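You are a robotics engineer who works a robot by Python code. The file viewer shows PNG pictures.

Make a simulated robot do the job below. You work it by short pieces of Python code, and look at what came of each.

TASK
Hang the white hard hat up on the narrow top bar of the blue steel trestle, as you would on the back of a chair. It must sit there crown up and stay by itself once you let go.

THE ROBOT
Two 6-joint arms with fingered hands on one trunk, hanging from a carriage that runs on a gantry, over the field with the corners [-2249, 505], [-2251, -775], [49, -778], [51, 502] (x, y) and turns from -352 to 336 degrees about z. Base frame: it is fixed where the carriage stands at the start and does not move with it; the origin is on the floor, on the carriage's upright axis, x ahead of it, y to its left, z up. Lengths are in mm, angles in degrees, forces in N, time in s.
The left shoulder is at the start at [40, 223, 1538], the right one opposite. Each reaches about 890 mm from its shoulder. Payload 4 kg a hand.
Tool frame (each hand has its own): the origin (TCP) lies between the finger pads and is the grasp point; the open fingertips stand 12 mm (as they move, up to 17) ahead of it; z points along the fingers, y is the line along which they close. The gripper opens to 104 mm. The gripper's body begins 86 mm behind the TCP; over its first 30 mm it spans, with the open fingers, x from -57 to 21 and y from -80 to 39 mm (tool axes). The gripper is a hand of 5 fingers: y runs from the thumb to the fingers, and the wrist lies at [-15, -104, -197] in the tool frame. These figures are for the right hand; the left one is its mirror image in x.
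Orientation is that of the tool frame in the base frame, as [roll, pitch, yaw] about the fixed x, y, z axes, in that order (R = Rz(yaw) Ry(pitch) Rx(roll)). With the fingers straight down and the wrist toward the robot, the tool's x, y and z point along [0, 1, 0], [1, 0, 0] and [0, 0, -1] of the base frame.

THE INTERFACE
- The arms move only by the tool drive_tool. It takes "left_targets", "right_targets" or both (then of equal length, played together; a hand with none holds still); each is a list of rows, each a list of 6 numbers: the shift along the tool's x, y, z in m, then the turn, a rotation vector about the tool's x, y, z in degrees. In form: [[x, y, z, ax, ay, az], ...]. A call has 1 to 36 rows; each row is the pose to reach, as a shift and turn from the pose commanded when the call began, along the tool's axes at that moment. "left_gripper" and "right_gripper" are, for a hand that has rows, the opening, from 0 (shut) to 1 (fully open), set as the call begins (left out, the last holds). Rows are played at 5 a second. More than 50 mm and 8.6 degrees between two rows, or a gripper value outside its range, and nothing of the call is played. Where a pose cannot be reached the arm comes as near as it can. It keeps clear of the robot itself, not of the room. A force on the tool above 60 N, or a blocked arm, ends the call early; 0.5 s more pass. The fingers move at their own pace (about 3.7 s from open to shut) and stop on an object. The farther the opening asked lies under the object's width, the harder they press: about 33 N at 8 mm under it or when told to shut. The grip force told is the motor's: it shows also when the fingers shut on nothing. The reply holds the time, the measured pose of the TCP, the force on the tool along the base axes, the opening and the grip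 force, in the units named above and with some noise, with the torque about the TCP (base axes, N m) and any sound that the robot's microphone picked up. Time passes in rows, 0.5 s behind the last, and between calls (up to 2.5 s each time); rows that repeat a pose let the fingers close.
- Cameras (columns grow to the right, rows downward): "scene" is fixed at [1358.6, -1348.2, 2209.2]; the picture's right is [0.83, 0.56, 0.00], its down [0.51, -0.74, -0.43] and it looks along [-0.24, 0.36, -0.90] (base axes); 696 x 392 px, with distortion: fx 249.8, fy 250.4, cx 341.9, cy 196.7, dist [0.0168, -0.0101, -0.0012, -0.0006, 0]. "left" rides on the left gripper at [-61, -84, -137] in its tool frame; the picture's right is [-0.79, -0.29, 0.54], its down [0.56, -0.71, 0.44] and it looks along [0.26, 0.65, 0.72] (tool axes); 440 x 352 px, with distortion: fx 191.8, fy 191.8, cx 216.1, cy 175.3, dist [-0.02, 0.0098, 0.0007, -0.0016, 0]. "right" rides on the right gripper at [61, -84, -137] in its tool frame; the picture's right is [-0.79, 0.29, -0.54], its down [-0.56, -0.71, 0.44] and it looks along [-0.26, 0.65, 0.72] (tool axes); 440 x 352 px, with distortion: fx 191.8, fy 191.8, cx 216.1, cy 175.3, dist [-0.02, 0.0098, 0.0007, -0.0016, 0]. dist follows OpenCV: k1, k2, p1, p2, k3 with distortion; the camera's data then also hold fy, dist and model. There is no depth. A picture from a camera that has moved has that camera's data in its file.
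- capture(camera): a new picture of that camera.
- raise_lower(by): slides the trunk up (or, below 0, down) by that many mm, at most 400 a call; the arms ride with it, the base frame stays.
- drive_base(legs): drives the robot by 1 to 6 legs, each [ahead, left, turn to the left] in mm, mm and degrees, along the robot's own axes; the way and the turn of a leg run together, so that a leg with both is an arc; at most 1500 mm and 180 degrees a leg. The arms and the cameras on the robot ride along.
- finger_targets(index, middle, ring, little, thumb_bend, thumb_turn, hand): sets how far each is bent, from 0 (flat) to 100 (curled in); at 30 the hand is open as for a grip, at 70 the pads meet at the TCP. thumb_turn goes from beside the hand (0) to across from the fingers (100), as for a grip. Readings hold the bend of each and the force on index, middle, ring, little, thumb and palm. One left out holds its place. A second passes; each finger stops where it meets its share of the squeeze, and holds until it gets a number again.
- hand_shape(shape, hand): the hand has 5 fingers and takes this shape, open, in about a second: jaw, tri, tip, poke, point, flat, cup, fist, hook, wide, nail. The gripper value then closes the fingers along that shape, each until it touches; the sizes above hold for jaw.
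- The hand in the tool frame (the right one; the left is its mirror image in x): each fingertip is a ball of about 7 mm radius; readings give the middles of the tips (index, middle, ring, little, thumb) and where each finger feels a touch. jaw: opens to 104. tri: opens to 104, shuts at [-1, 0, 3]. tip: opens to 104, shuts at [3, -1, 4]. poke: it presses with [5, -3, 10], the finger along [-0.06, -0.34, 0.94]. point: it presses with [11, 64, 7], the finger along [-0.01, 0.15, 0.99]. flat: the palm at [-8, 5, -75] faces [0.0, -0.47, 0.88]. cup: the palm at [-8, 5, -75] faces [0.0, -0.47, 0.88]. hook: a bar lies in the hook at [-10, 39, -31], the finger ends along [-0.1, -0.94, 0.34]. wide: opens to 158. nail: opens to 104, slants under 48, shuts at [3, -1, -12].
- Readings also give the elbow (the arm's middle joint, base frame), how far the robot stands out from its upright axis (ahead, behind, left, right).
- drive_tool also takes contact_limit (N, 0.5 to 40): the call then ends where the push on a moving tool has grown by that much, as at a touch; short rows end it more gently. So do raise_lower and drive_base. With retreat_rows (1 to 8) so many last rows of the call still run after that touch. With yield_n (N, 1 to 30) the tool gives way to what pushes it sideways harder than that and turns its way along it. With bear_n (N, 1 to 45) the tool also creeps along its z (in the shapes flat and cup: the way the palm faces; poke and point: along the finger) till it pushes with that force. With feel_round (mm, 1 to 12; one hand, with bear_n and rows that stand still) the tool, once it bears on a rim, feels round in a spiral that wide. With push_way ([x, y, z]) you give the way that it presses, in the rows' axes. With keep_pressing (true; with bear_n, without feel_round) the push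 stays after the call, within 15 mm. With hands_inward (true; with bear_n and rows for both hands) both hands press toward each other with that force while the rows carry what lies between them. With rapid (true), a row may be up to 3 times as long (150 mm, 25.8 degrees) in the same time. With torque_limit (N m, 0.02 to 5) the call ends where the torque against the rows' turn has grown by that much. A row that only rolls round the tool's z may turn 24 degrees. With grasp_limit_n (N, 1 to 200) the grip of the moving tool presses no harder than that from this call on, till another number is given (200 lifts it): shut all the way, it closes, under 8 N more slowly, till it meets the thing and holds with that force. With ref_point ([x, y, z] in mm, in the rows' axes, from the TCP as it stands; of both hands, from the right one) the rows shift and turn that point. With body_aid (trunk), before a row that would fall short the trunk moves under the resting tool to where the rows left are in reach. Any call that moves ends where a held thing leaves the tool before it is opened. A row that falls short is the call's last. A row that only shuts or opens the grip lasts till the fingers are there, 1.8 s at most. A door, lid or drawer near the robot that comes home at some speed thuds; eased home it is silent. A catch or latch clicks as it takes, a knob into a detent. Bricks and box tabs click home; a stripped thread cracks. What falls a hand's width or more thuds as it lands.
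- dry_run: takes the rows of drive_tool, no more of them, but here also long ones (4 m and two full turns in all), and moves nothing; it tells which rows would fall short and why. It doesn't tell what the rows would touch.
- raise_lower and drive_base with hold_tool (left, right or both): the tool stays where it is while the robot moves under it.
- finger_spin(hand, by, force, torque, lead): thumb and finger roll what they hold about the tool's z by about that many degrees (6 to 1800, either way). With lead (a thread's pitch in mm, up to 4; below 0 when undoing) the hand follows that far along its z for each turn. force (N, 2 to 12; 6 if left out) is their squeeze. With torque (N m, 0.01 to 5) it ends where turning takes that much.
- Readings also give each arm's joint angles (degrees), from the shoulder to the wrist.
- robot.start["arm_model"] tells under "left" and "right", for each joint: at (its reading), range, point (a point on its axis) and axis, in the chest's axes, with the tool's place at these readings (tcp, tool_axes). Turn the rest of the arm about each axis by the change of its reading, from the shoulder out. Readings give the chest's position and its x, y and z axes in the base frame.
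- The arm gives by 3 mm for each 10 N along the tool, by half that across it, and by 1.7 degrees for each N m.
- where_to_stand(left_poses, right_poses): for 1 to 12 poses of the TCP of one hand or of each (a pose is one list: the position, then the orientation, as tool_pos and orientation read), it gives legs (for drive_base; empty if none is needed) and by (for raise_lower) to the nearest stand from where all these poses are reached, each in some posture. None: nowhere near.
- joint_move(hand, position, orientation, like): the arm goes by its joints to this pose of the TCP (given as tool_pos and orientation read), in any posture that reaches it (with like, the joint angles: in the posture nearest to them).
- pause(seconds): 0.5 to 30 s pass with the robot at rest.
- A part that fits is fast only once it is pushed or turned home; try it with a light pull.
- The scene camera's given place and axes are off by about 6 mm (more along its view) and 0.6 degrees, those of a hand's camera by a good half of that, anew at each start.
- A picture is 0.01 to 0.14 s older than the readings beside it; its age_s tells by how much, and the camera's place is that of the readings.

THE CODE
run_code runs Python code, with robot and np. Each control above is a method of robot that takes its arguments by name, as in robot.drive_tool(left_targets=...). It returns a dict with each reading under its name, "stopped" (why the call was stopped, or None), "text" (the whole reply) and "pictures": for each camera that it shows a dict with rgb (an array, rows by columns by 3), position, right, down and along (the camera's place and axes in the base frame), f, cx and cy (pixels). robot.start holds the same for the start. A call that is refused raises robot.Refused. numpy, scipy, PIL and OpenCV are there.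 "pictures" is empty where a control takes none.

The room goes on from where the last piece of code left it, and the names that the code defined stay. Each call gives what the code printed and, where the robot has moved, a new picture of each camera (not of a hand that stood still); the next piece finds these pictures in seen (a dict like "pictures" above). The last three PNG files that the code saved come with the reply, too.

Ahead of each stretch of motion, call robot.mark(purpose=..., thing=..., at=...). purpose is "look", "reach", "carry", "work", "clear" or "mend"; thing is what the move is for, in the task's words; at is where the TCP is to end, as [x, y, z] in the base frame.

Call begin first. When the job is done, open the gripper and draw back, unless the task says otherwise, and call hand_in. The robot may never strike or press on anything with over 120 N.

Request:
begin()

```text
The code runs in /workdir/runs/start0.
clock: 0.0
left_tool_pos: [502.4, 279.1, 1063.7]
left_orientation: [179.9, 0.1, 90.0]
left_force: [0.6, 0.2, 0.6]
left_ft_torque: [-0.02, 0.02, 0.03]
left_finger_gap: 103.8
left_finger_force: 0.1
left_shape: jaw
left_bend: [30.0, 30.0, 30.0, 30.0, 30.0, 98.0]
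left_finger forces: [0.0, 0.0, 0.1, 0.1, 0.1, 0.0]
left_fingertips: [[-11.5, 57.1, 2.9], [10.2, 59.8, 3.8], [30.5, 58.9, -0.5], [55.3, 54.9, -18.1], [0.2, -59.4, 2.7]]
left_joint angles: [3.9, 1.7, 0.0, 103.5, 1.6, -70.4, 0.4]
left_elbow: [93.9, 233.1, 1196.7]
right_tool_pos: [598.3, -164.8, 983.6]
right_orientation: [180.0, -0.1, 90.0]
right_force: [-0.3, 0.0, -0.3]
right_ft_torque: [0.02, -0.01, 0.01]
right_finger_gap: 103.9
right_finger_force: 0.0
right_shape: jaw
right_bend: [30.0, 30.0, 30.0, 30.0, 30.0, 98.0]
right_finger forces: [0.1, 0.0, 0.1, 0.0, 0.0, 0.0]
right_fingertips: [[10.8, 58.4, 3.2], [-9.7, 59.4, 4.2], [-30.3, 58.7, -0.7], [-55.3, 54.5, -17.7], [0.2, -59.6, 2.2]]
right_joint angles: [20.3, -12.0, 0.0, 64.1, -15.5, -48.1, 7.0]
right_elbow: [184.9, -151.9, 1233.4]
trunk travel left (down, up): [-711.0, 89.0]
robot x, y, heading: [1.9, 2.2, -0.3]
stands out: [675.0, 94.0, 342.0, 289.0]
chest position: [0.0, -0.3, 1537.2]
chest axes: [[1.0, 0.0, 0.0], [0.0, 1.0, 0.0], [0.0, 0.0, 1.0]]
at 0 s; pictures: scene, right, left
```

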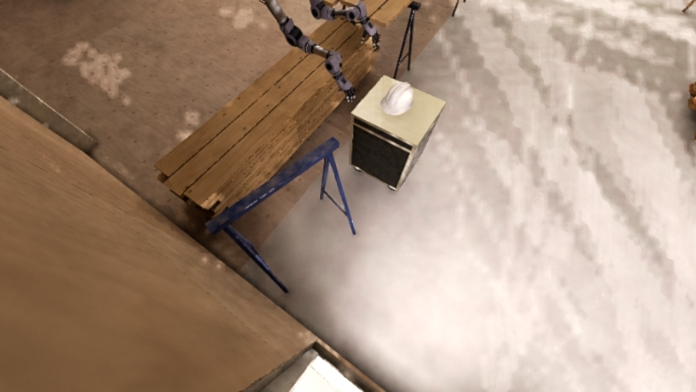

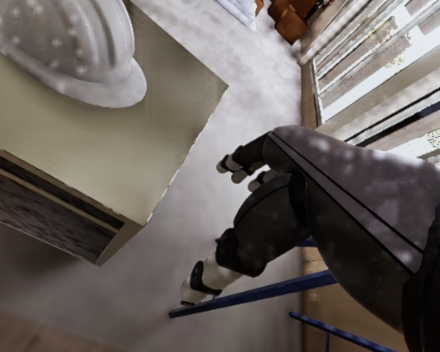

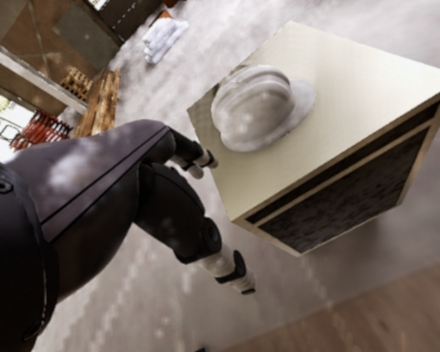

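```python
from PIL import Image
import cv2, os
print(os.getcwd())
S=robot.start
print(S.keys())
P0=S['pictures']
for k,p in P0.items():
    print(k,{a:(b if a!='rgb' else b.shape) for a,b in p.items()})
def save(p,name,s=3,box=None):
    im=Image.fromarray(np.asarray(p['rgb']).astype(np.uint8))
    if box: im=im.crop(box)
    im=im.resize((int(im.width*s),int(im.height*s)),Image.BICUBIC); im.save(name)
save(P0['scene'],'scene.png',4,(180,0,480,310))
save(P0['left'],'left.png',3)
save(P0['right'],'right.png',3)
print(S['arm_model'])
```

```text
/workdir/runs/start0
dict_keys(['stopped', 'text', 'clock', 'left_tool_pos', 'left_orientation', 'left_force', 'left_ft_torque', 'left_finger_gap', 'left_finger_force', 'left_shape', 'left_bend', 'left_finger forces', 'left_fingertips', 'left_joint angles', 'left_elbow', 'right_tool_pos', 'right_orientation', 'right_force', 'right_ft_torque', 'right_finger_gap', 'right_finger_force', 'right_shape', 'right_bend', 'right_finger forces', 'right_fingertips', 'right_joint angles', 'right_elbow', 'trunk travel left (down, up)', 'robot x, y, heading', 'stands out', 'chest position', 'chest axes', 'pictures', 'arm_model'])
scene {'position': array([ 1358.6, -1348.2,  2209.2]), 'right': array([0.8269, 0.5623, 0.    ]), 'down': array([ 0.5066, -0.7449, -0.4342]), 'along': array([-0.2441,  0.359 , -0.9008]), 'f': 249.8, 'cx': 341.9, 'cy': 196.7, 'fy': 250.4, 'dist': array([ 0.0168, -0.0101, -0.0012, -0.0006,  0.    ]), 'model': 'radial', 'age_s': 0.035, 'rgb': (392, 696, 3)}
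right {'position': array([ 514.9, -102.1, 1120.5]), 'right': array([ 0.288 , -0.7885,  0.5434]), 'down': array([-0.706 , -0.5582, -0.4359]), 'along': array([ 0.647 , -0.258 , -0.7175]), 'f': 191.8, 'cx': 216.1, 'cy': 175.3, 'fy': 191.8, 'dist': array([-0.02  ,  0.0098,  0.0007, -0.0016,  0.    ]), 'model': 'radial', 'age_s': 0.021, 'rgb': (352, 440, 3)}
left {'position': array([ 417.8,  217.5, 1198.8]), 'right': array([-0.2891, -0.7889, -0.5423]), 'down': array([-0.7059,  0.5583, -0.4359]), 'along': array([ 0.6467,  0.2567, -0.7183]), 'f': 191.8, 'cx': 216.1, 'cy': 175.3, 'fy': 191.8, 'dist': array([-0.02  ,  0.0098,  0.0007, -0.0016,  0.    ]), 'model': 'radial', 'age_s': 0.017, 'rgb': (352, 440, 3)}
{'left': {'at': [3.89, 1.75, 0.0, 103.48, 1.56, -70.36, 0.44], 'range': [[-66.0, 170.0], [-23.0, 147.0], [0.0, 0.0], [2.0, 144.0], [-164.0, 164.0], [-115.0, 115.0], [-172.0, 172.0]], 'point': [[40.0, 152.4, 0.0], [40.0, 223.0, 0.0], [47.0, 226.1, -102.9], [93.5, 233.5, -341.1], [196.9, 233.7, -340.5], [397.7, 294.7, -277.5], [430.8, 294.7, -321.5]], 'axis': [[0.0, -1.0, 0.0], [0.9977, 0.0, 0.0678], [0.0, 0.0, 0.0], [0.0021, -0.9995, -0.0304], [-0.9544, 0.0071, -0.2984], [-0.006, -1.0, -0.0045], [-0.6018, 0.0, 0.7987]], 'slides': [False, False, False, False, False, False, False], 'tcp': [502.2, 279.7, -474.8], 'tool_axes': [[0.0, 1.0, -0.0001], [1.0, 0.0, 0.0], [0.0, -0.0001, -1.0]]}, 'right': {'at': [20.34, -11.96, 0.0, 64.06, -15.46, -48.1, 6.99], 'range': [[-66.0, 170.0], [-23.0, 147.0], [0.0, 0.0], [2.0, 144.0], [-164.0, 164.0], [-115.0, 115.0], [-172.0, 172.0]], 'point': [[40.0, -152.3, 0.0], [40.0, -223.0, 0.0], [75.1, -201.6, -94.7], [185.4, -151.7, -305.1], [280.3, -137.0, -343.4], [494.7, -180.1, -357.5], [527.8, -180.1, -401.4]], 'axis': [[0.0, -1.0, 0.0], [-0.9376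, 0.0, -0.3476], [0.0, 0.0, 0.0], [0.0721, -0.9783, -0.1944], [0.9919, 0.0907, -0.0886], [0.0973, -0.9926, 0.0731], [0.6019, 0.0001, -0.7986]], 'slides': [False, False, False, False, False, False, False], 'tcp': [599.2, -165.1, -554.7], 'tool_axes': [[0.0, 1.0, 0.0001], [1.0, 0.0, 0.0001], [0.0001, 0.0001, -1.0]]}}
at 0 s; pictures: scene.png, left.png, right.png
```

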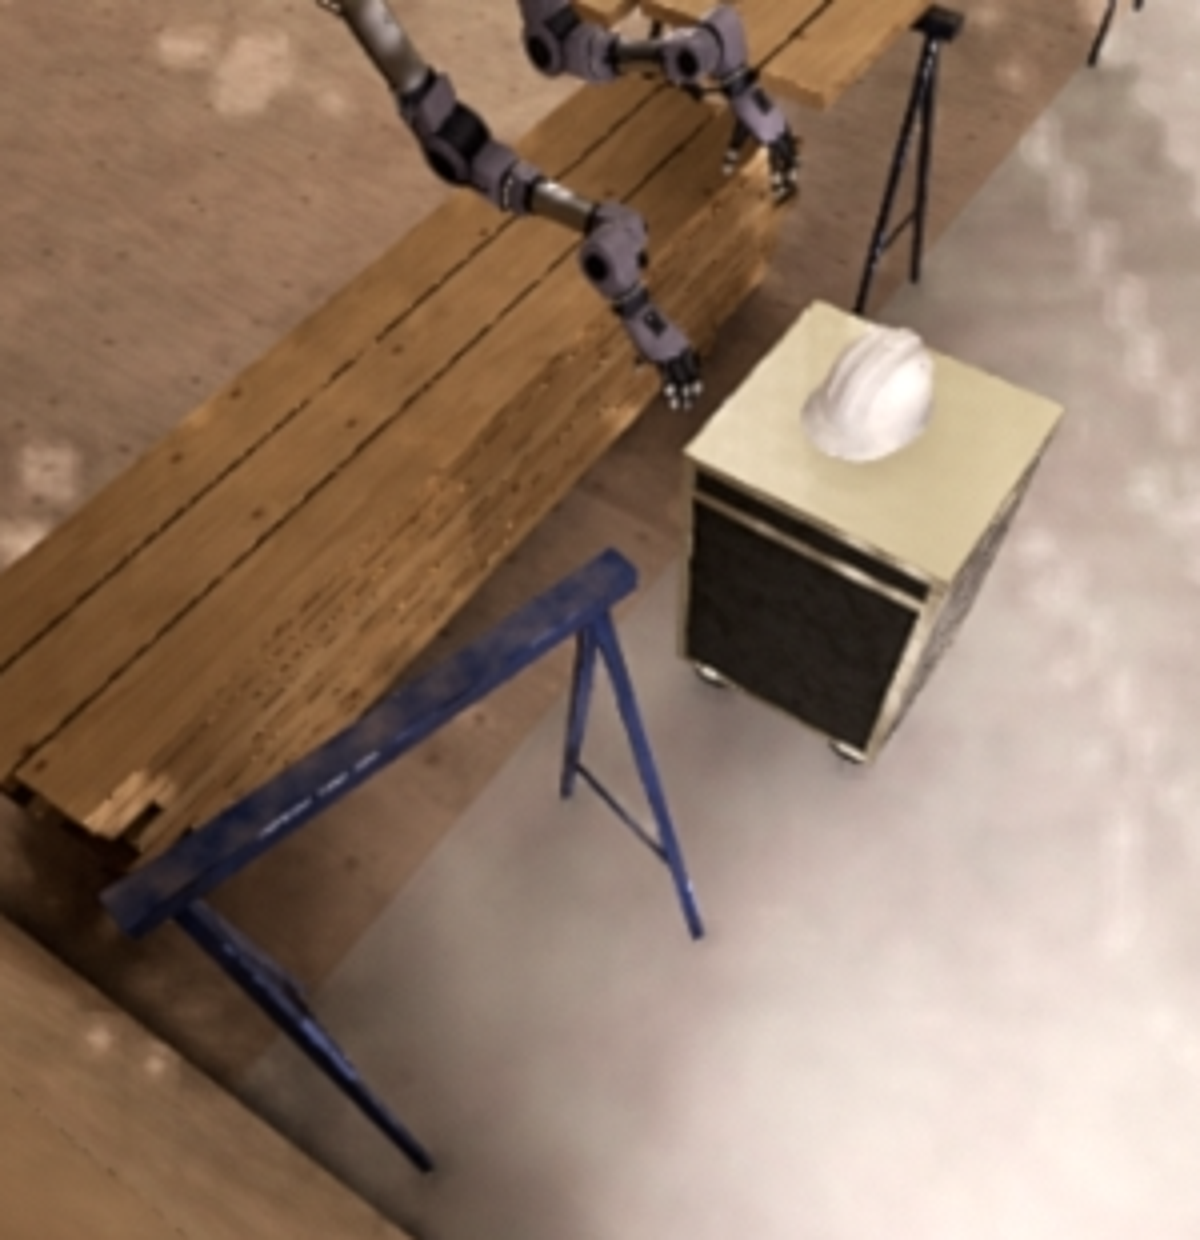

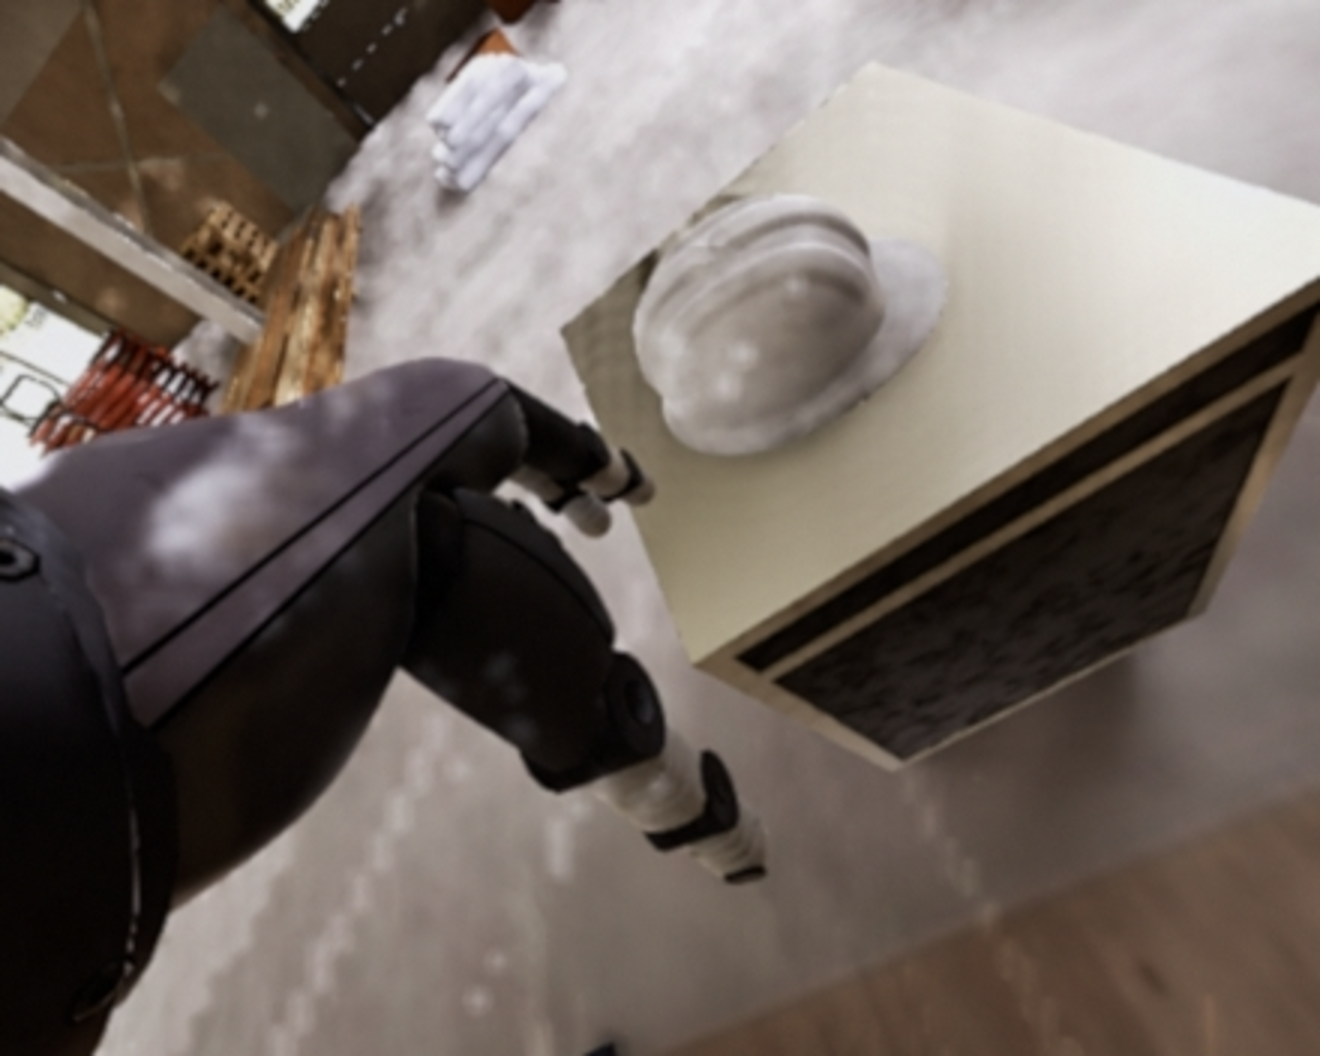

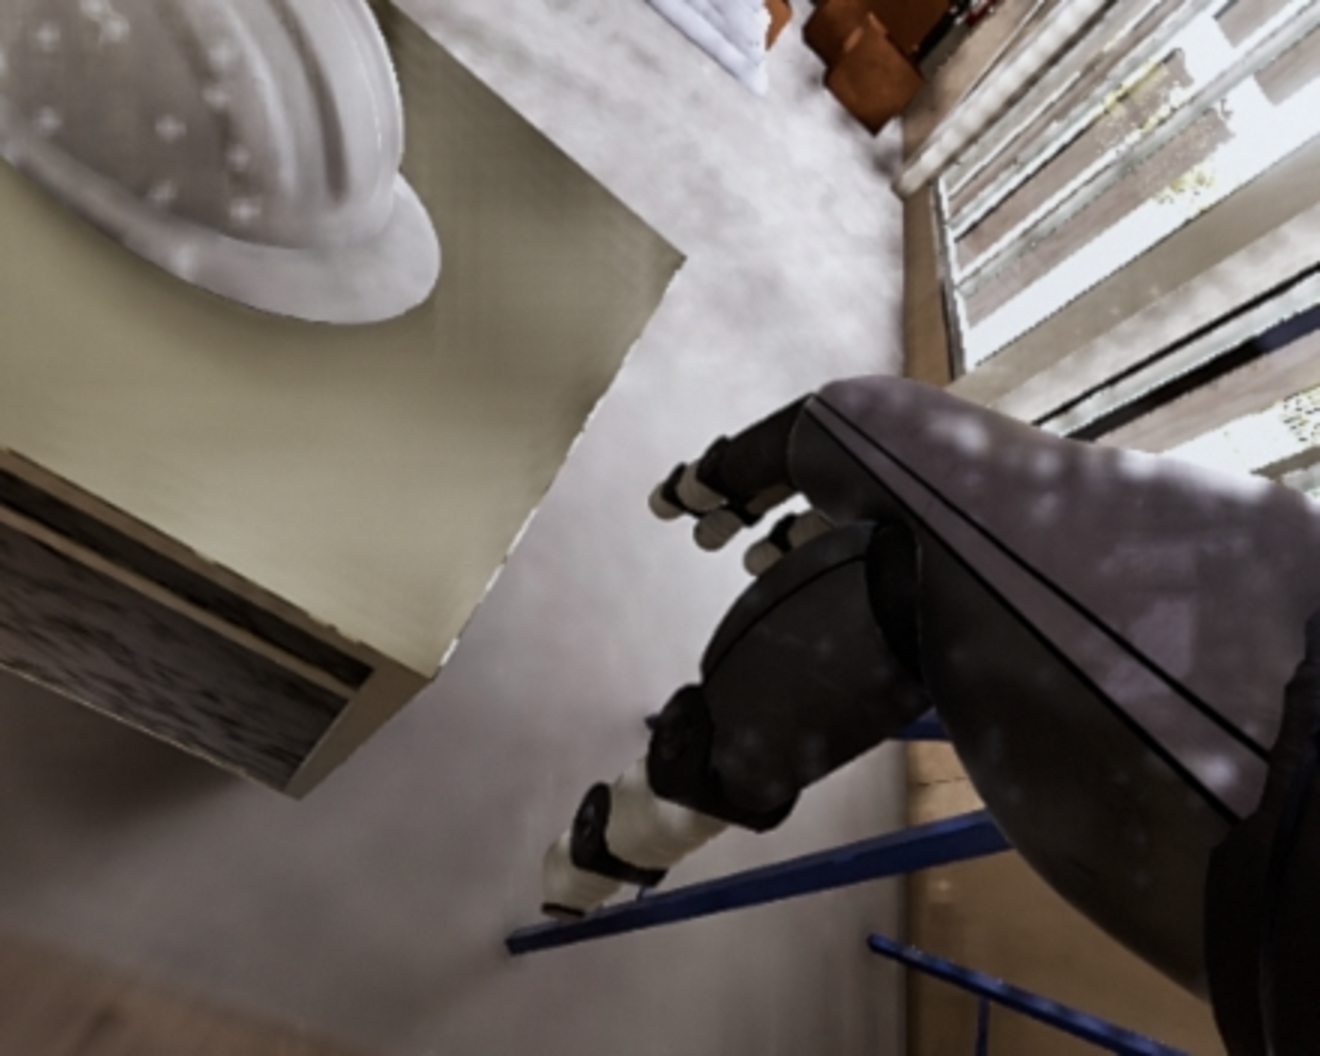

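```python
from scipy.spatial.transform import Rotation as Rot
from scipy.optimize import least_squares
np.set_printoptions(precision=2,suppress=True,linewidth=150)
def K(p): return np.array([[p['f'],0,p['cx']],[0,p.get('fy',p['f']),p['cy']],[0,0,1.]])
def Rc(p): return np.array([p['right'],p['down'],p['along']])
def ray(p,uv):
    n=cv2.undistortPoints(np.array([[uv]],float),K(p),np.array(p['dist'],float))[0,0]
    d=Rc(p).T@np.array([n[0],n[1],1]); return np.array(p['position'],float),d/np.linalg.norm(d)
def proj(p,X):
    X=np.atleast_2d(np.array(X,float)); c=(X-p['position'])@Rc(p).T
    uv,_=cv2.projectPoints(c.reshape(-1,1,3),np.zeros(3),np.zeros(3),K(p),np.array(p['dist'],float)); return uv[:,0]
def tri(*obs):
    A=np.zeros((3,3));b=np.zeros(3)
    for p,uv in obs:
        o,d=ray(p,uv);M=np.eye(3)-np.outer(d,d);A+=M;b+=M@o
    X=np.linalg.solve(A,b)
    return X,[np.round(proj(p,X)[0]-uv,1) for p,uv in obs]
def onz(p,uv,z):
    o,d=ray(p,uv);return o+d*(z-o[2])/d[2]
def px(u,v,s=3,o=(0,0)): return ((u+.5)/s-.5+o[0],(v+.5)/s-.5+o[1])
sc=lambda u,v:(P0['scene'],px(u,v,4,(180,0)))
L=lambda u,v:(P0['left'],px(u,v)); Rr=lambda u,v:(P0['right'],px(u,v))
print('A',tri(sc(817,300),L(694,663)))
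print('D',tri(sc(1063,408),L(560,330)))
print('C',tri(sc(943,585),L(872,62),Rr(686,258)))
print('C LR',tri(L(872,62),Rr(686,258)))
print('B',tri(sc(685,453),Rr(432,680)))
print('foot',tri(sc(698,938),Rr(508,945)))
print('foot2',tri(sc(430,1170),Rr(870,940)))
for n,u in dict(f1=(698,938),f2=(566,798),f3=(430,1170)).items(): print(n,onz(*sc(*u),0))
for z in (700,800,900,1000):
    print(z,[onz(*sc(*u),z) for u in [(612,547),(637,570),(100,897),(124,925)]])
save(P0['scene'],'scene.png',8,(195,125,365,300))
save(P0['scene'],'scene2.png',12,(345,65,455,155))
```

```text
A (array([631.22, 365.89, 772.84]), [array([ 1.6, -1.2]), array([5.8, 1.5])])
D (array([1179.58,  360.09,  788.45]), [array([ 1.8, -2. ]), array([4.1, 0.8])])
C (array([1185.49, -144.23,  791.7 ]), [array([ 2.8, -2.1]), array([2.9, 0.9]), array([1.1, 3.7])])
C LR (array([1180.9 , -133.29,  802.72]), [array([0.1, 0.3]), array([ 0.2, -0.3])])
B (array([ 629.74, -143.32,  764.7 ]), [array([ 0.8, -0.2]), array([0.5, 3.6])])
foot (array([ 801.72, -656.21, -403.57]), [array([-18.7,  -6.6]), array([  5.5, -35.8])])
foot2 (array([  865.66, -1450.19,   -27.57]), [array([-0.7, -0.1]), array([-0.4, -1. ])])
f1 [1066.04 -718.71    0.  ]
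f2 [ 606.88 -603.6     0.  ]
f3 [  877.44 -1446.39     0.  ]
700 [array([ 607.13, -367.9 ,  700.  ]), array([ 676.7 , -385.55,  700.  ]), array([  337.44, -1394.72,   700.  ]), array([  403.34, -1405.75,   700.  ])]
800 [array([ 656.92, -432.85,  800.  ]), array([ 721.88, -449.33,  800.  ]), array([  405.1 , -1391.64,   800.  ]), array([  466.64, -1401.94,   800.  ])]
900 [array([ 706.72, -497.81,  900.  ]), array([ 767.06, -513.12,  900.  ]), array([  472.76, -1388.56,   900.  ]), array([  529.94, -1398.13,   900.  ])]
1000 [array([ 756.51, -562.76, 1000.  ]), array([ 812.25, -576.9 , 1000.  ]), array([  540.43, -1385.47,  1000.  ]), array([  593.23, -1394.31,  1000.  ])]
at 0 s; pictures: scene.png, scene2.png
```

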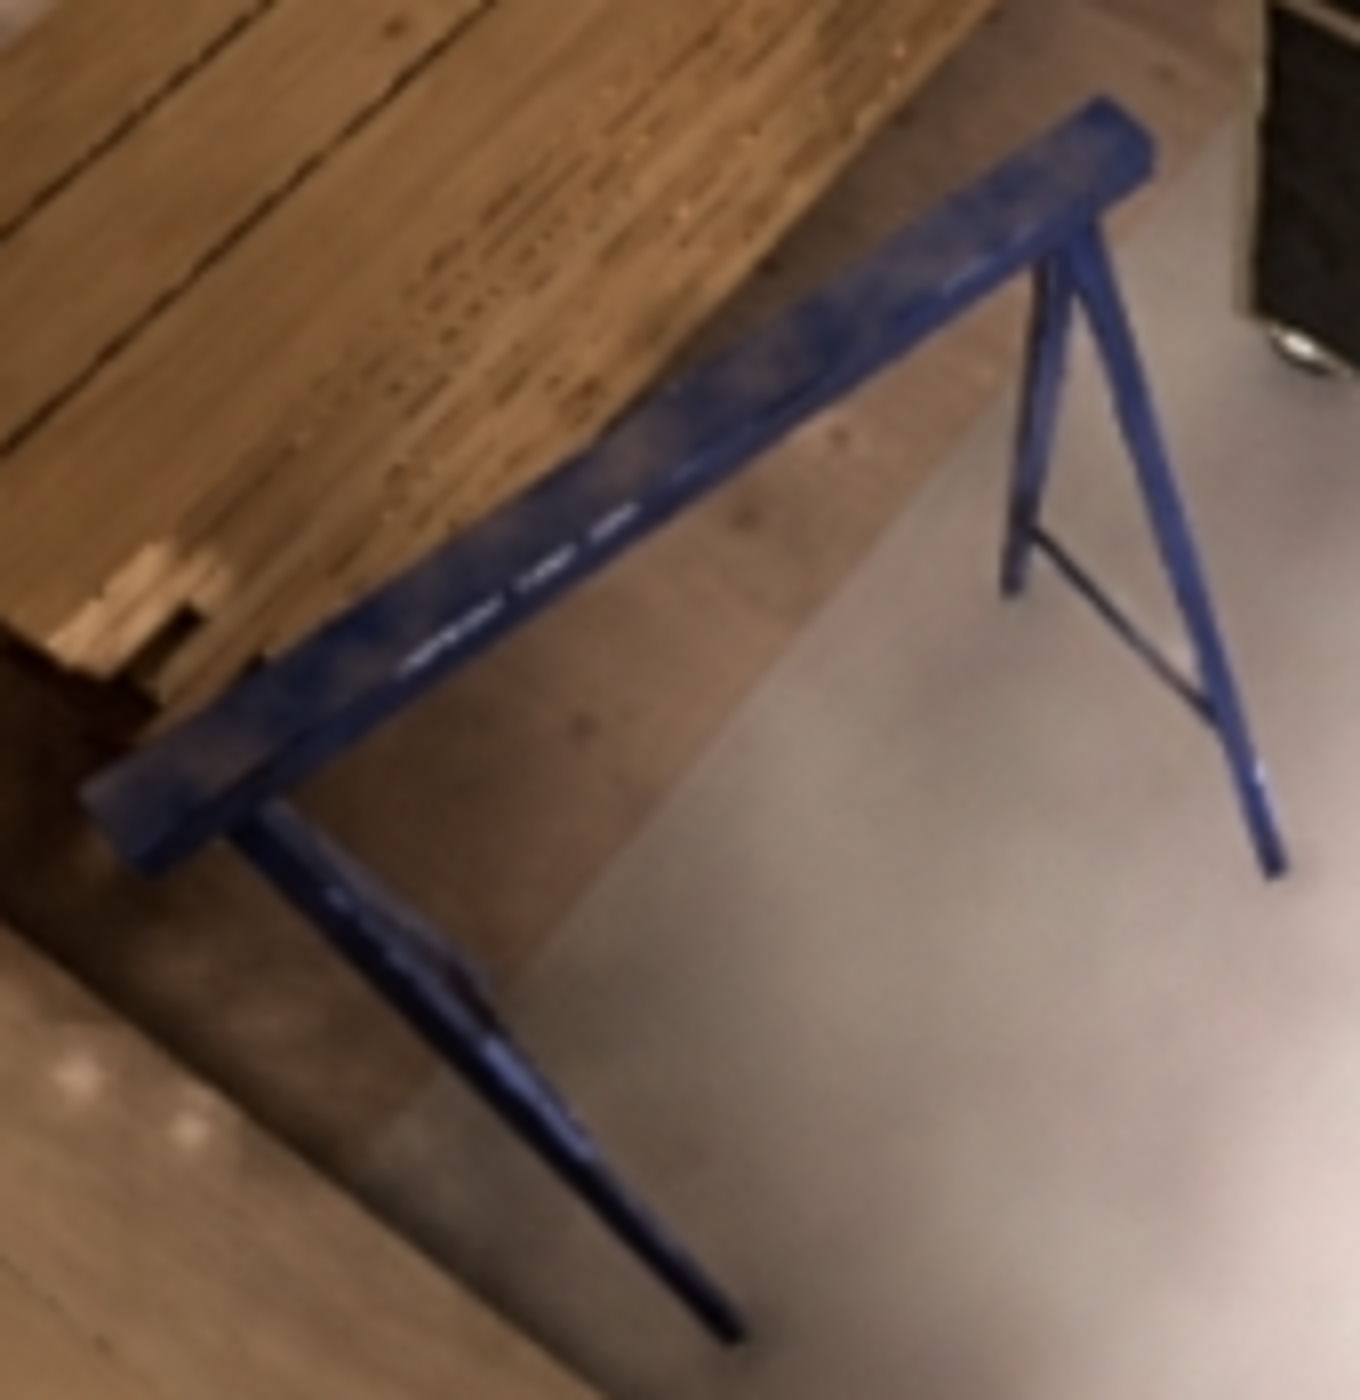

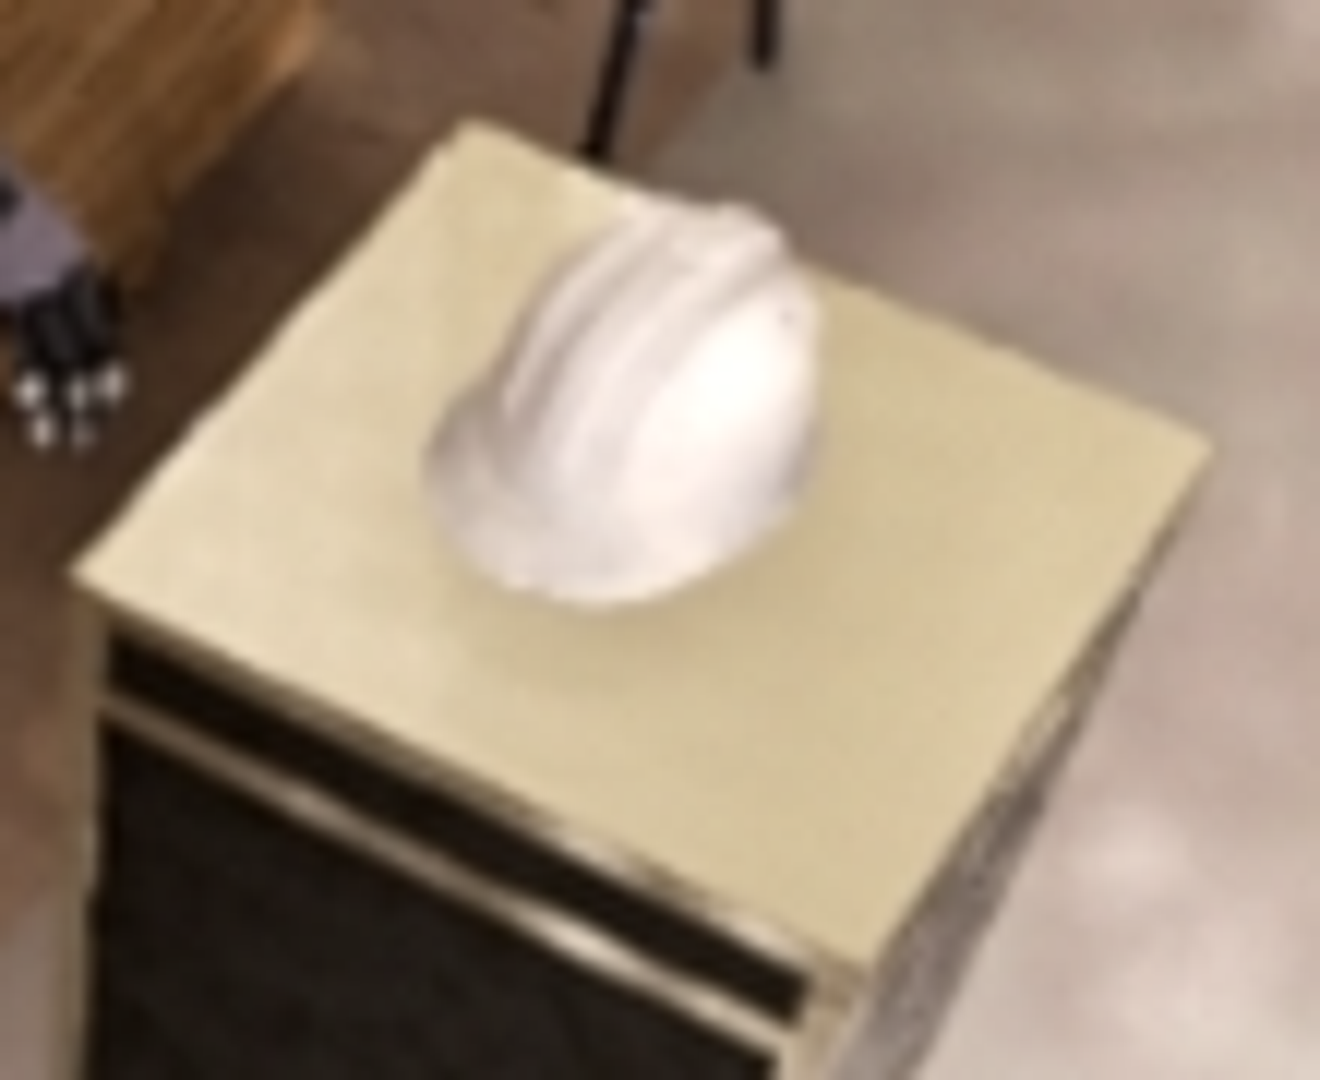

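```python
def avg(cam,n=8):
    ps=[robot.capture(camera=cam)['pictures'][cam] for _ in range(n)]
    p=dict(ps[-1]); p['rgb']=np.mean([q['rgb'].astype(float) for q in ps],0)
    for k in('position','right','down','along'): p[k]=np.mean([q[k] for q in ps],0)
    return p
A0={c:avg(c) for c in('scene','left','right')}
for c in A0: print(c,A0[c]['position'],A0[c]['along'])
from PIL import ImageDraw
def view(p,name,box,s,pts=None,lines=None,stretch=None,grid=10,sharp=0):
    a=np.asarray(p['rgb'],float)
    if sharp: a=a+sharp*(a-cv2.GaussianBlur(a,(0,0),1.2))
    a=a[box[1]:box[3],box[0]:box[2]]
    if stretch: a=(a-stretch[0])/(stretch[1]-stretch[0])*255
    a=cv2.resize(a,None,fx=s,fy=s,interpolation=cv2.INTER_CUBIC)
    im=Image.fromarray(np.clip(a,0,255).astype(np.uint8));d=ImageDraw.Draw(im)
    T=lambda u:((u[0]-box[0]+.5)*s-.5,(u[1]-box[1]+.5)*s-.5)
    if grid:
        for u in range(-(-box[0]//grid)*grid,box[2],grid):
            x=T((u,0))[0];d.line([(x,0),(x,8)],fill='red');d.text((x+2,8),str(u),fill='red')
            for v in range(-(-box[1]//grid)*grid,box[3],grid):
                x,y=T((u,v));d.ellipse([x-1,y-1,x+1,y+1],fill='red')
        for v in range(-(-box[1]//grid)*grid,box[3],grid):
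            y=T((0,v))[1];d.line([(0,y),(8,y)],fill='red');d.text((10,y-5),str(v),fill='red')
    if pts is not None:
        for u in proj(p,pts):
            x,y=T(u);d.ellipse([x-2,y-2,x+2,y+2],fill='cyan')
    for l in (lines or []):
        d.line([T(u) for u in proj(p,l)],fill='lime')
    im.save(name)
view(A0['left'],'l.png',(195,50,330,165),9,sharp=1,stretch=(60,240))
view(A0['right'],'r.png',(0,0,165,125),8,sharp=1,stretch=(40,200))
view(A0['scene'],'s.png',(370,72,425,125),20,sharp=1,stretch=(150,255))
```

```text
scene [ 1358.6 -1348.2  2209.2] [-0.24  0.36 -0.9 ]
left [ 417.8  217.5 1198.8] [ 0.65  0.26 -0.72]
right [ 514.9 -102.1 1120.5] [ 0.65 -0.26 -0.72]
at 0 s; pictures: l.png, r.png, s.png
```

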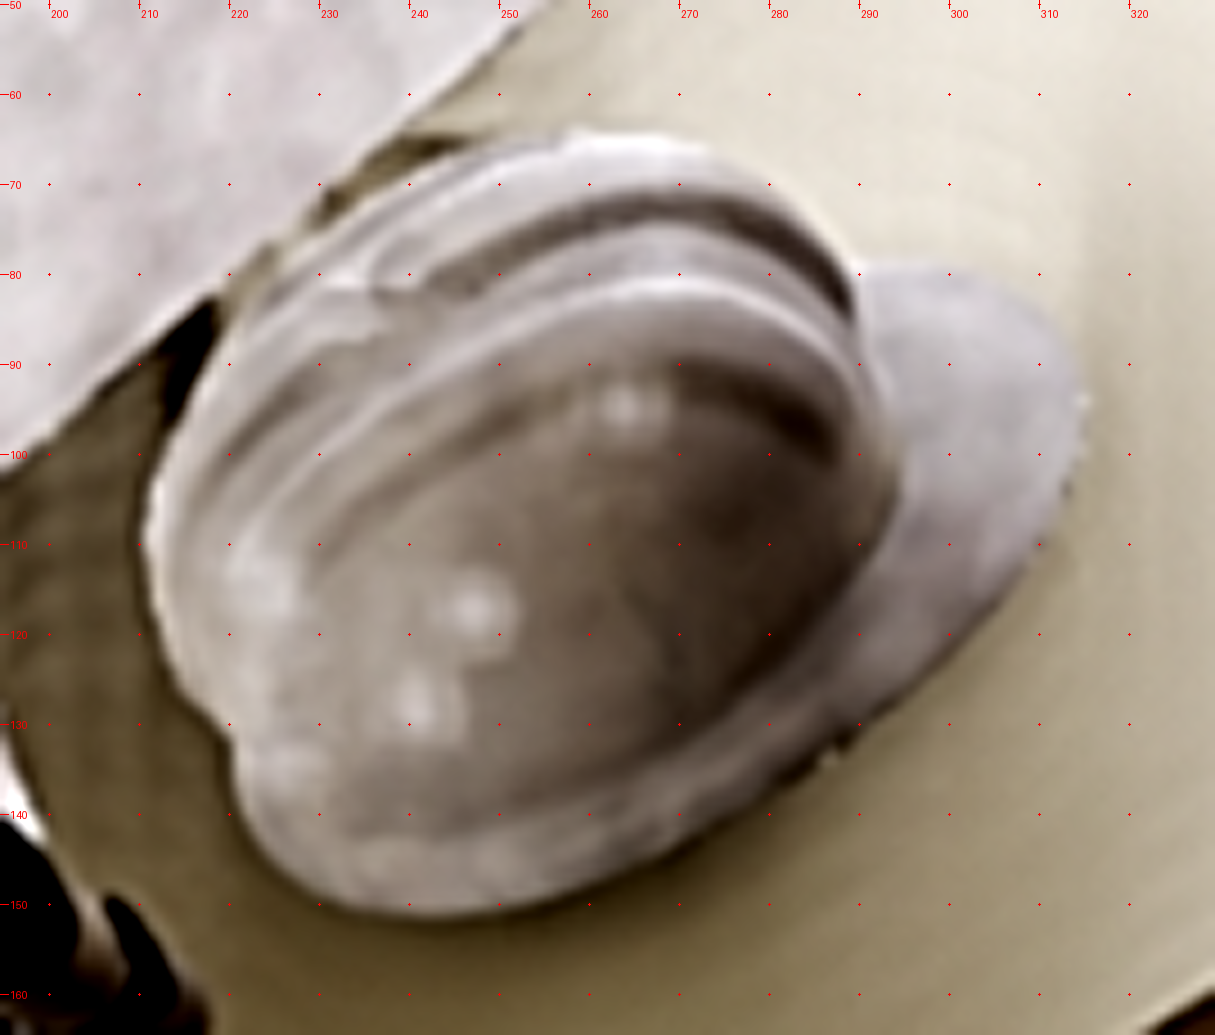

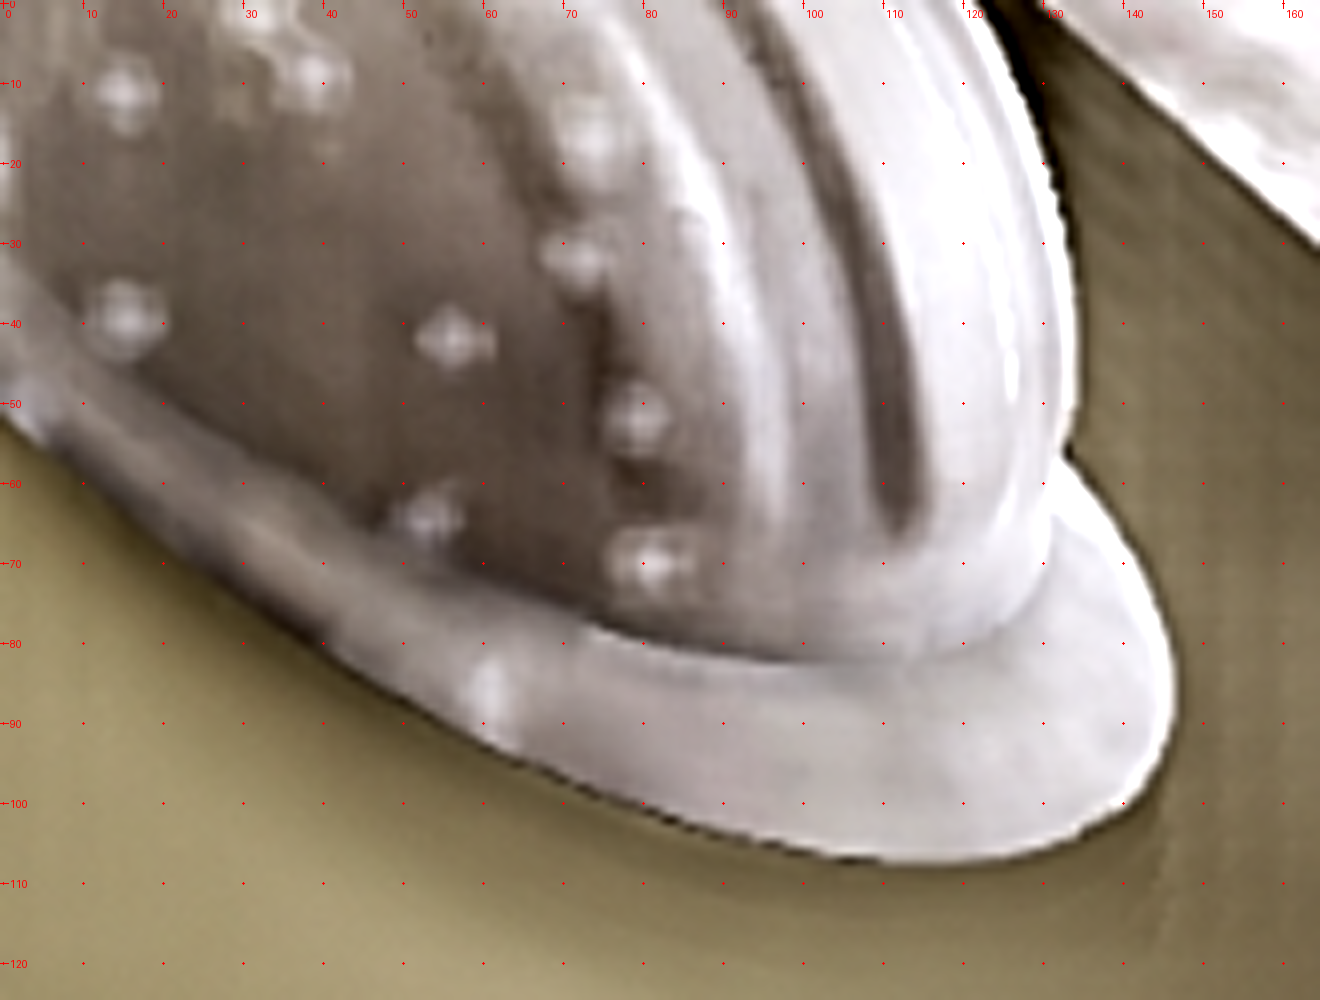

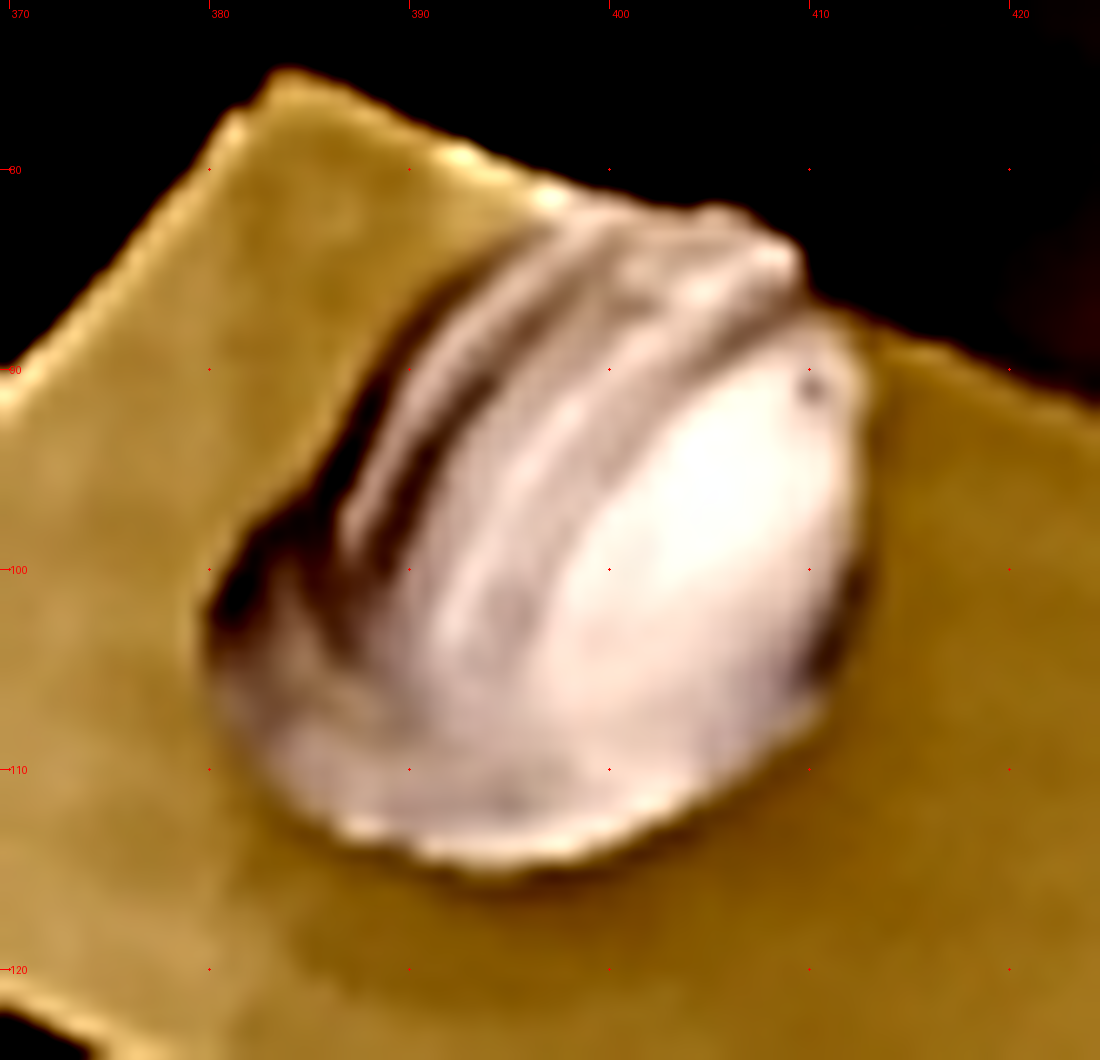

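```python
def Rt(o): return Rot.from_euler('xyz',o,degrees=True).as_matrix()
def tips(r,h): return np.array(r[h+'_tool_pos'])+np.array(r[h+'_fingertips'])@Rt(r[h+'_orientation']).T
def mosaic(items,name,hw=12,s=14,cols=4,**kw):
    ims=[]
    for p,uv,pts in items:
        H,W=p['rgb'].shape[:2]
        x0=int(np.clip(round(uv[0])-hw,0,W-2*hw));y0=int(np.clip(round(uv[1])-hw,0,H-2*hw))
        view(p,'/tmp/_t.jpg',(x0,y0,x0+2*hw,y0+2*hw),s,pts=pts,grid=5,**kw); ims.append(Image.open('/tmp/_t.jpg').copy())
    w=2*hw*s+4;M=Image.new('RGB',(w*cols,w*(-(-len(ims)//cols))))
    for i,im in enumerate(ims): M.paste(im,((i%cols)*w,(i//cols)*w))
    M.save(name)
s_,l_,r_=A0['scene'],A0['left'],A0['right']
mosaic([(s_,(384,75),None),(s_,(351,113),None),(s_,(416,146),None),(s_,(445,102),None),
(l_,(231,221),None),(l_,(186,110),None),(l_,(290,20),None),(l_,(298,256),None),
(r_,(144,226),None),(r_,(228,86),None),(r_,(99,266),None),(l_,(401,204),None),
(r_,(169,315),None),(r_,(290,313),None),(s_,(354,234),None),(s_,(287,292),None)],'m1.png')
tl,tr=tips(S,'left'),tips(S,'right')
mosaic([(s_,(374,42),tl),(s_,(348,93),tr),(l_,(205,165),tl),(l_,(245,283),tl),(r_,(237,175),tr),(r_,(190,295),tr)],'m2.png',hw=22,s=10,cols=3)
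```

```text
at 0 s; pictures: m1.png, m2.png
```

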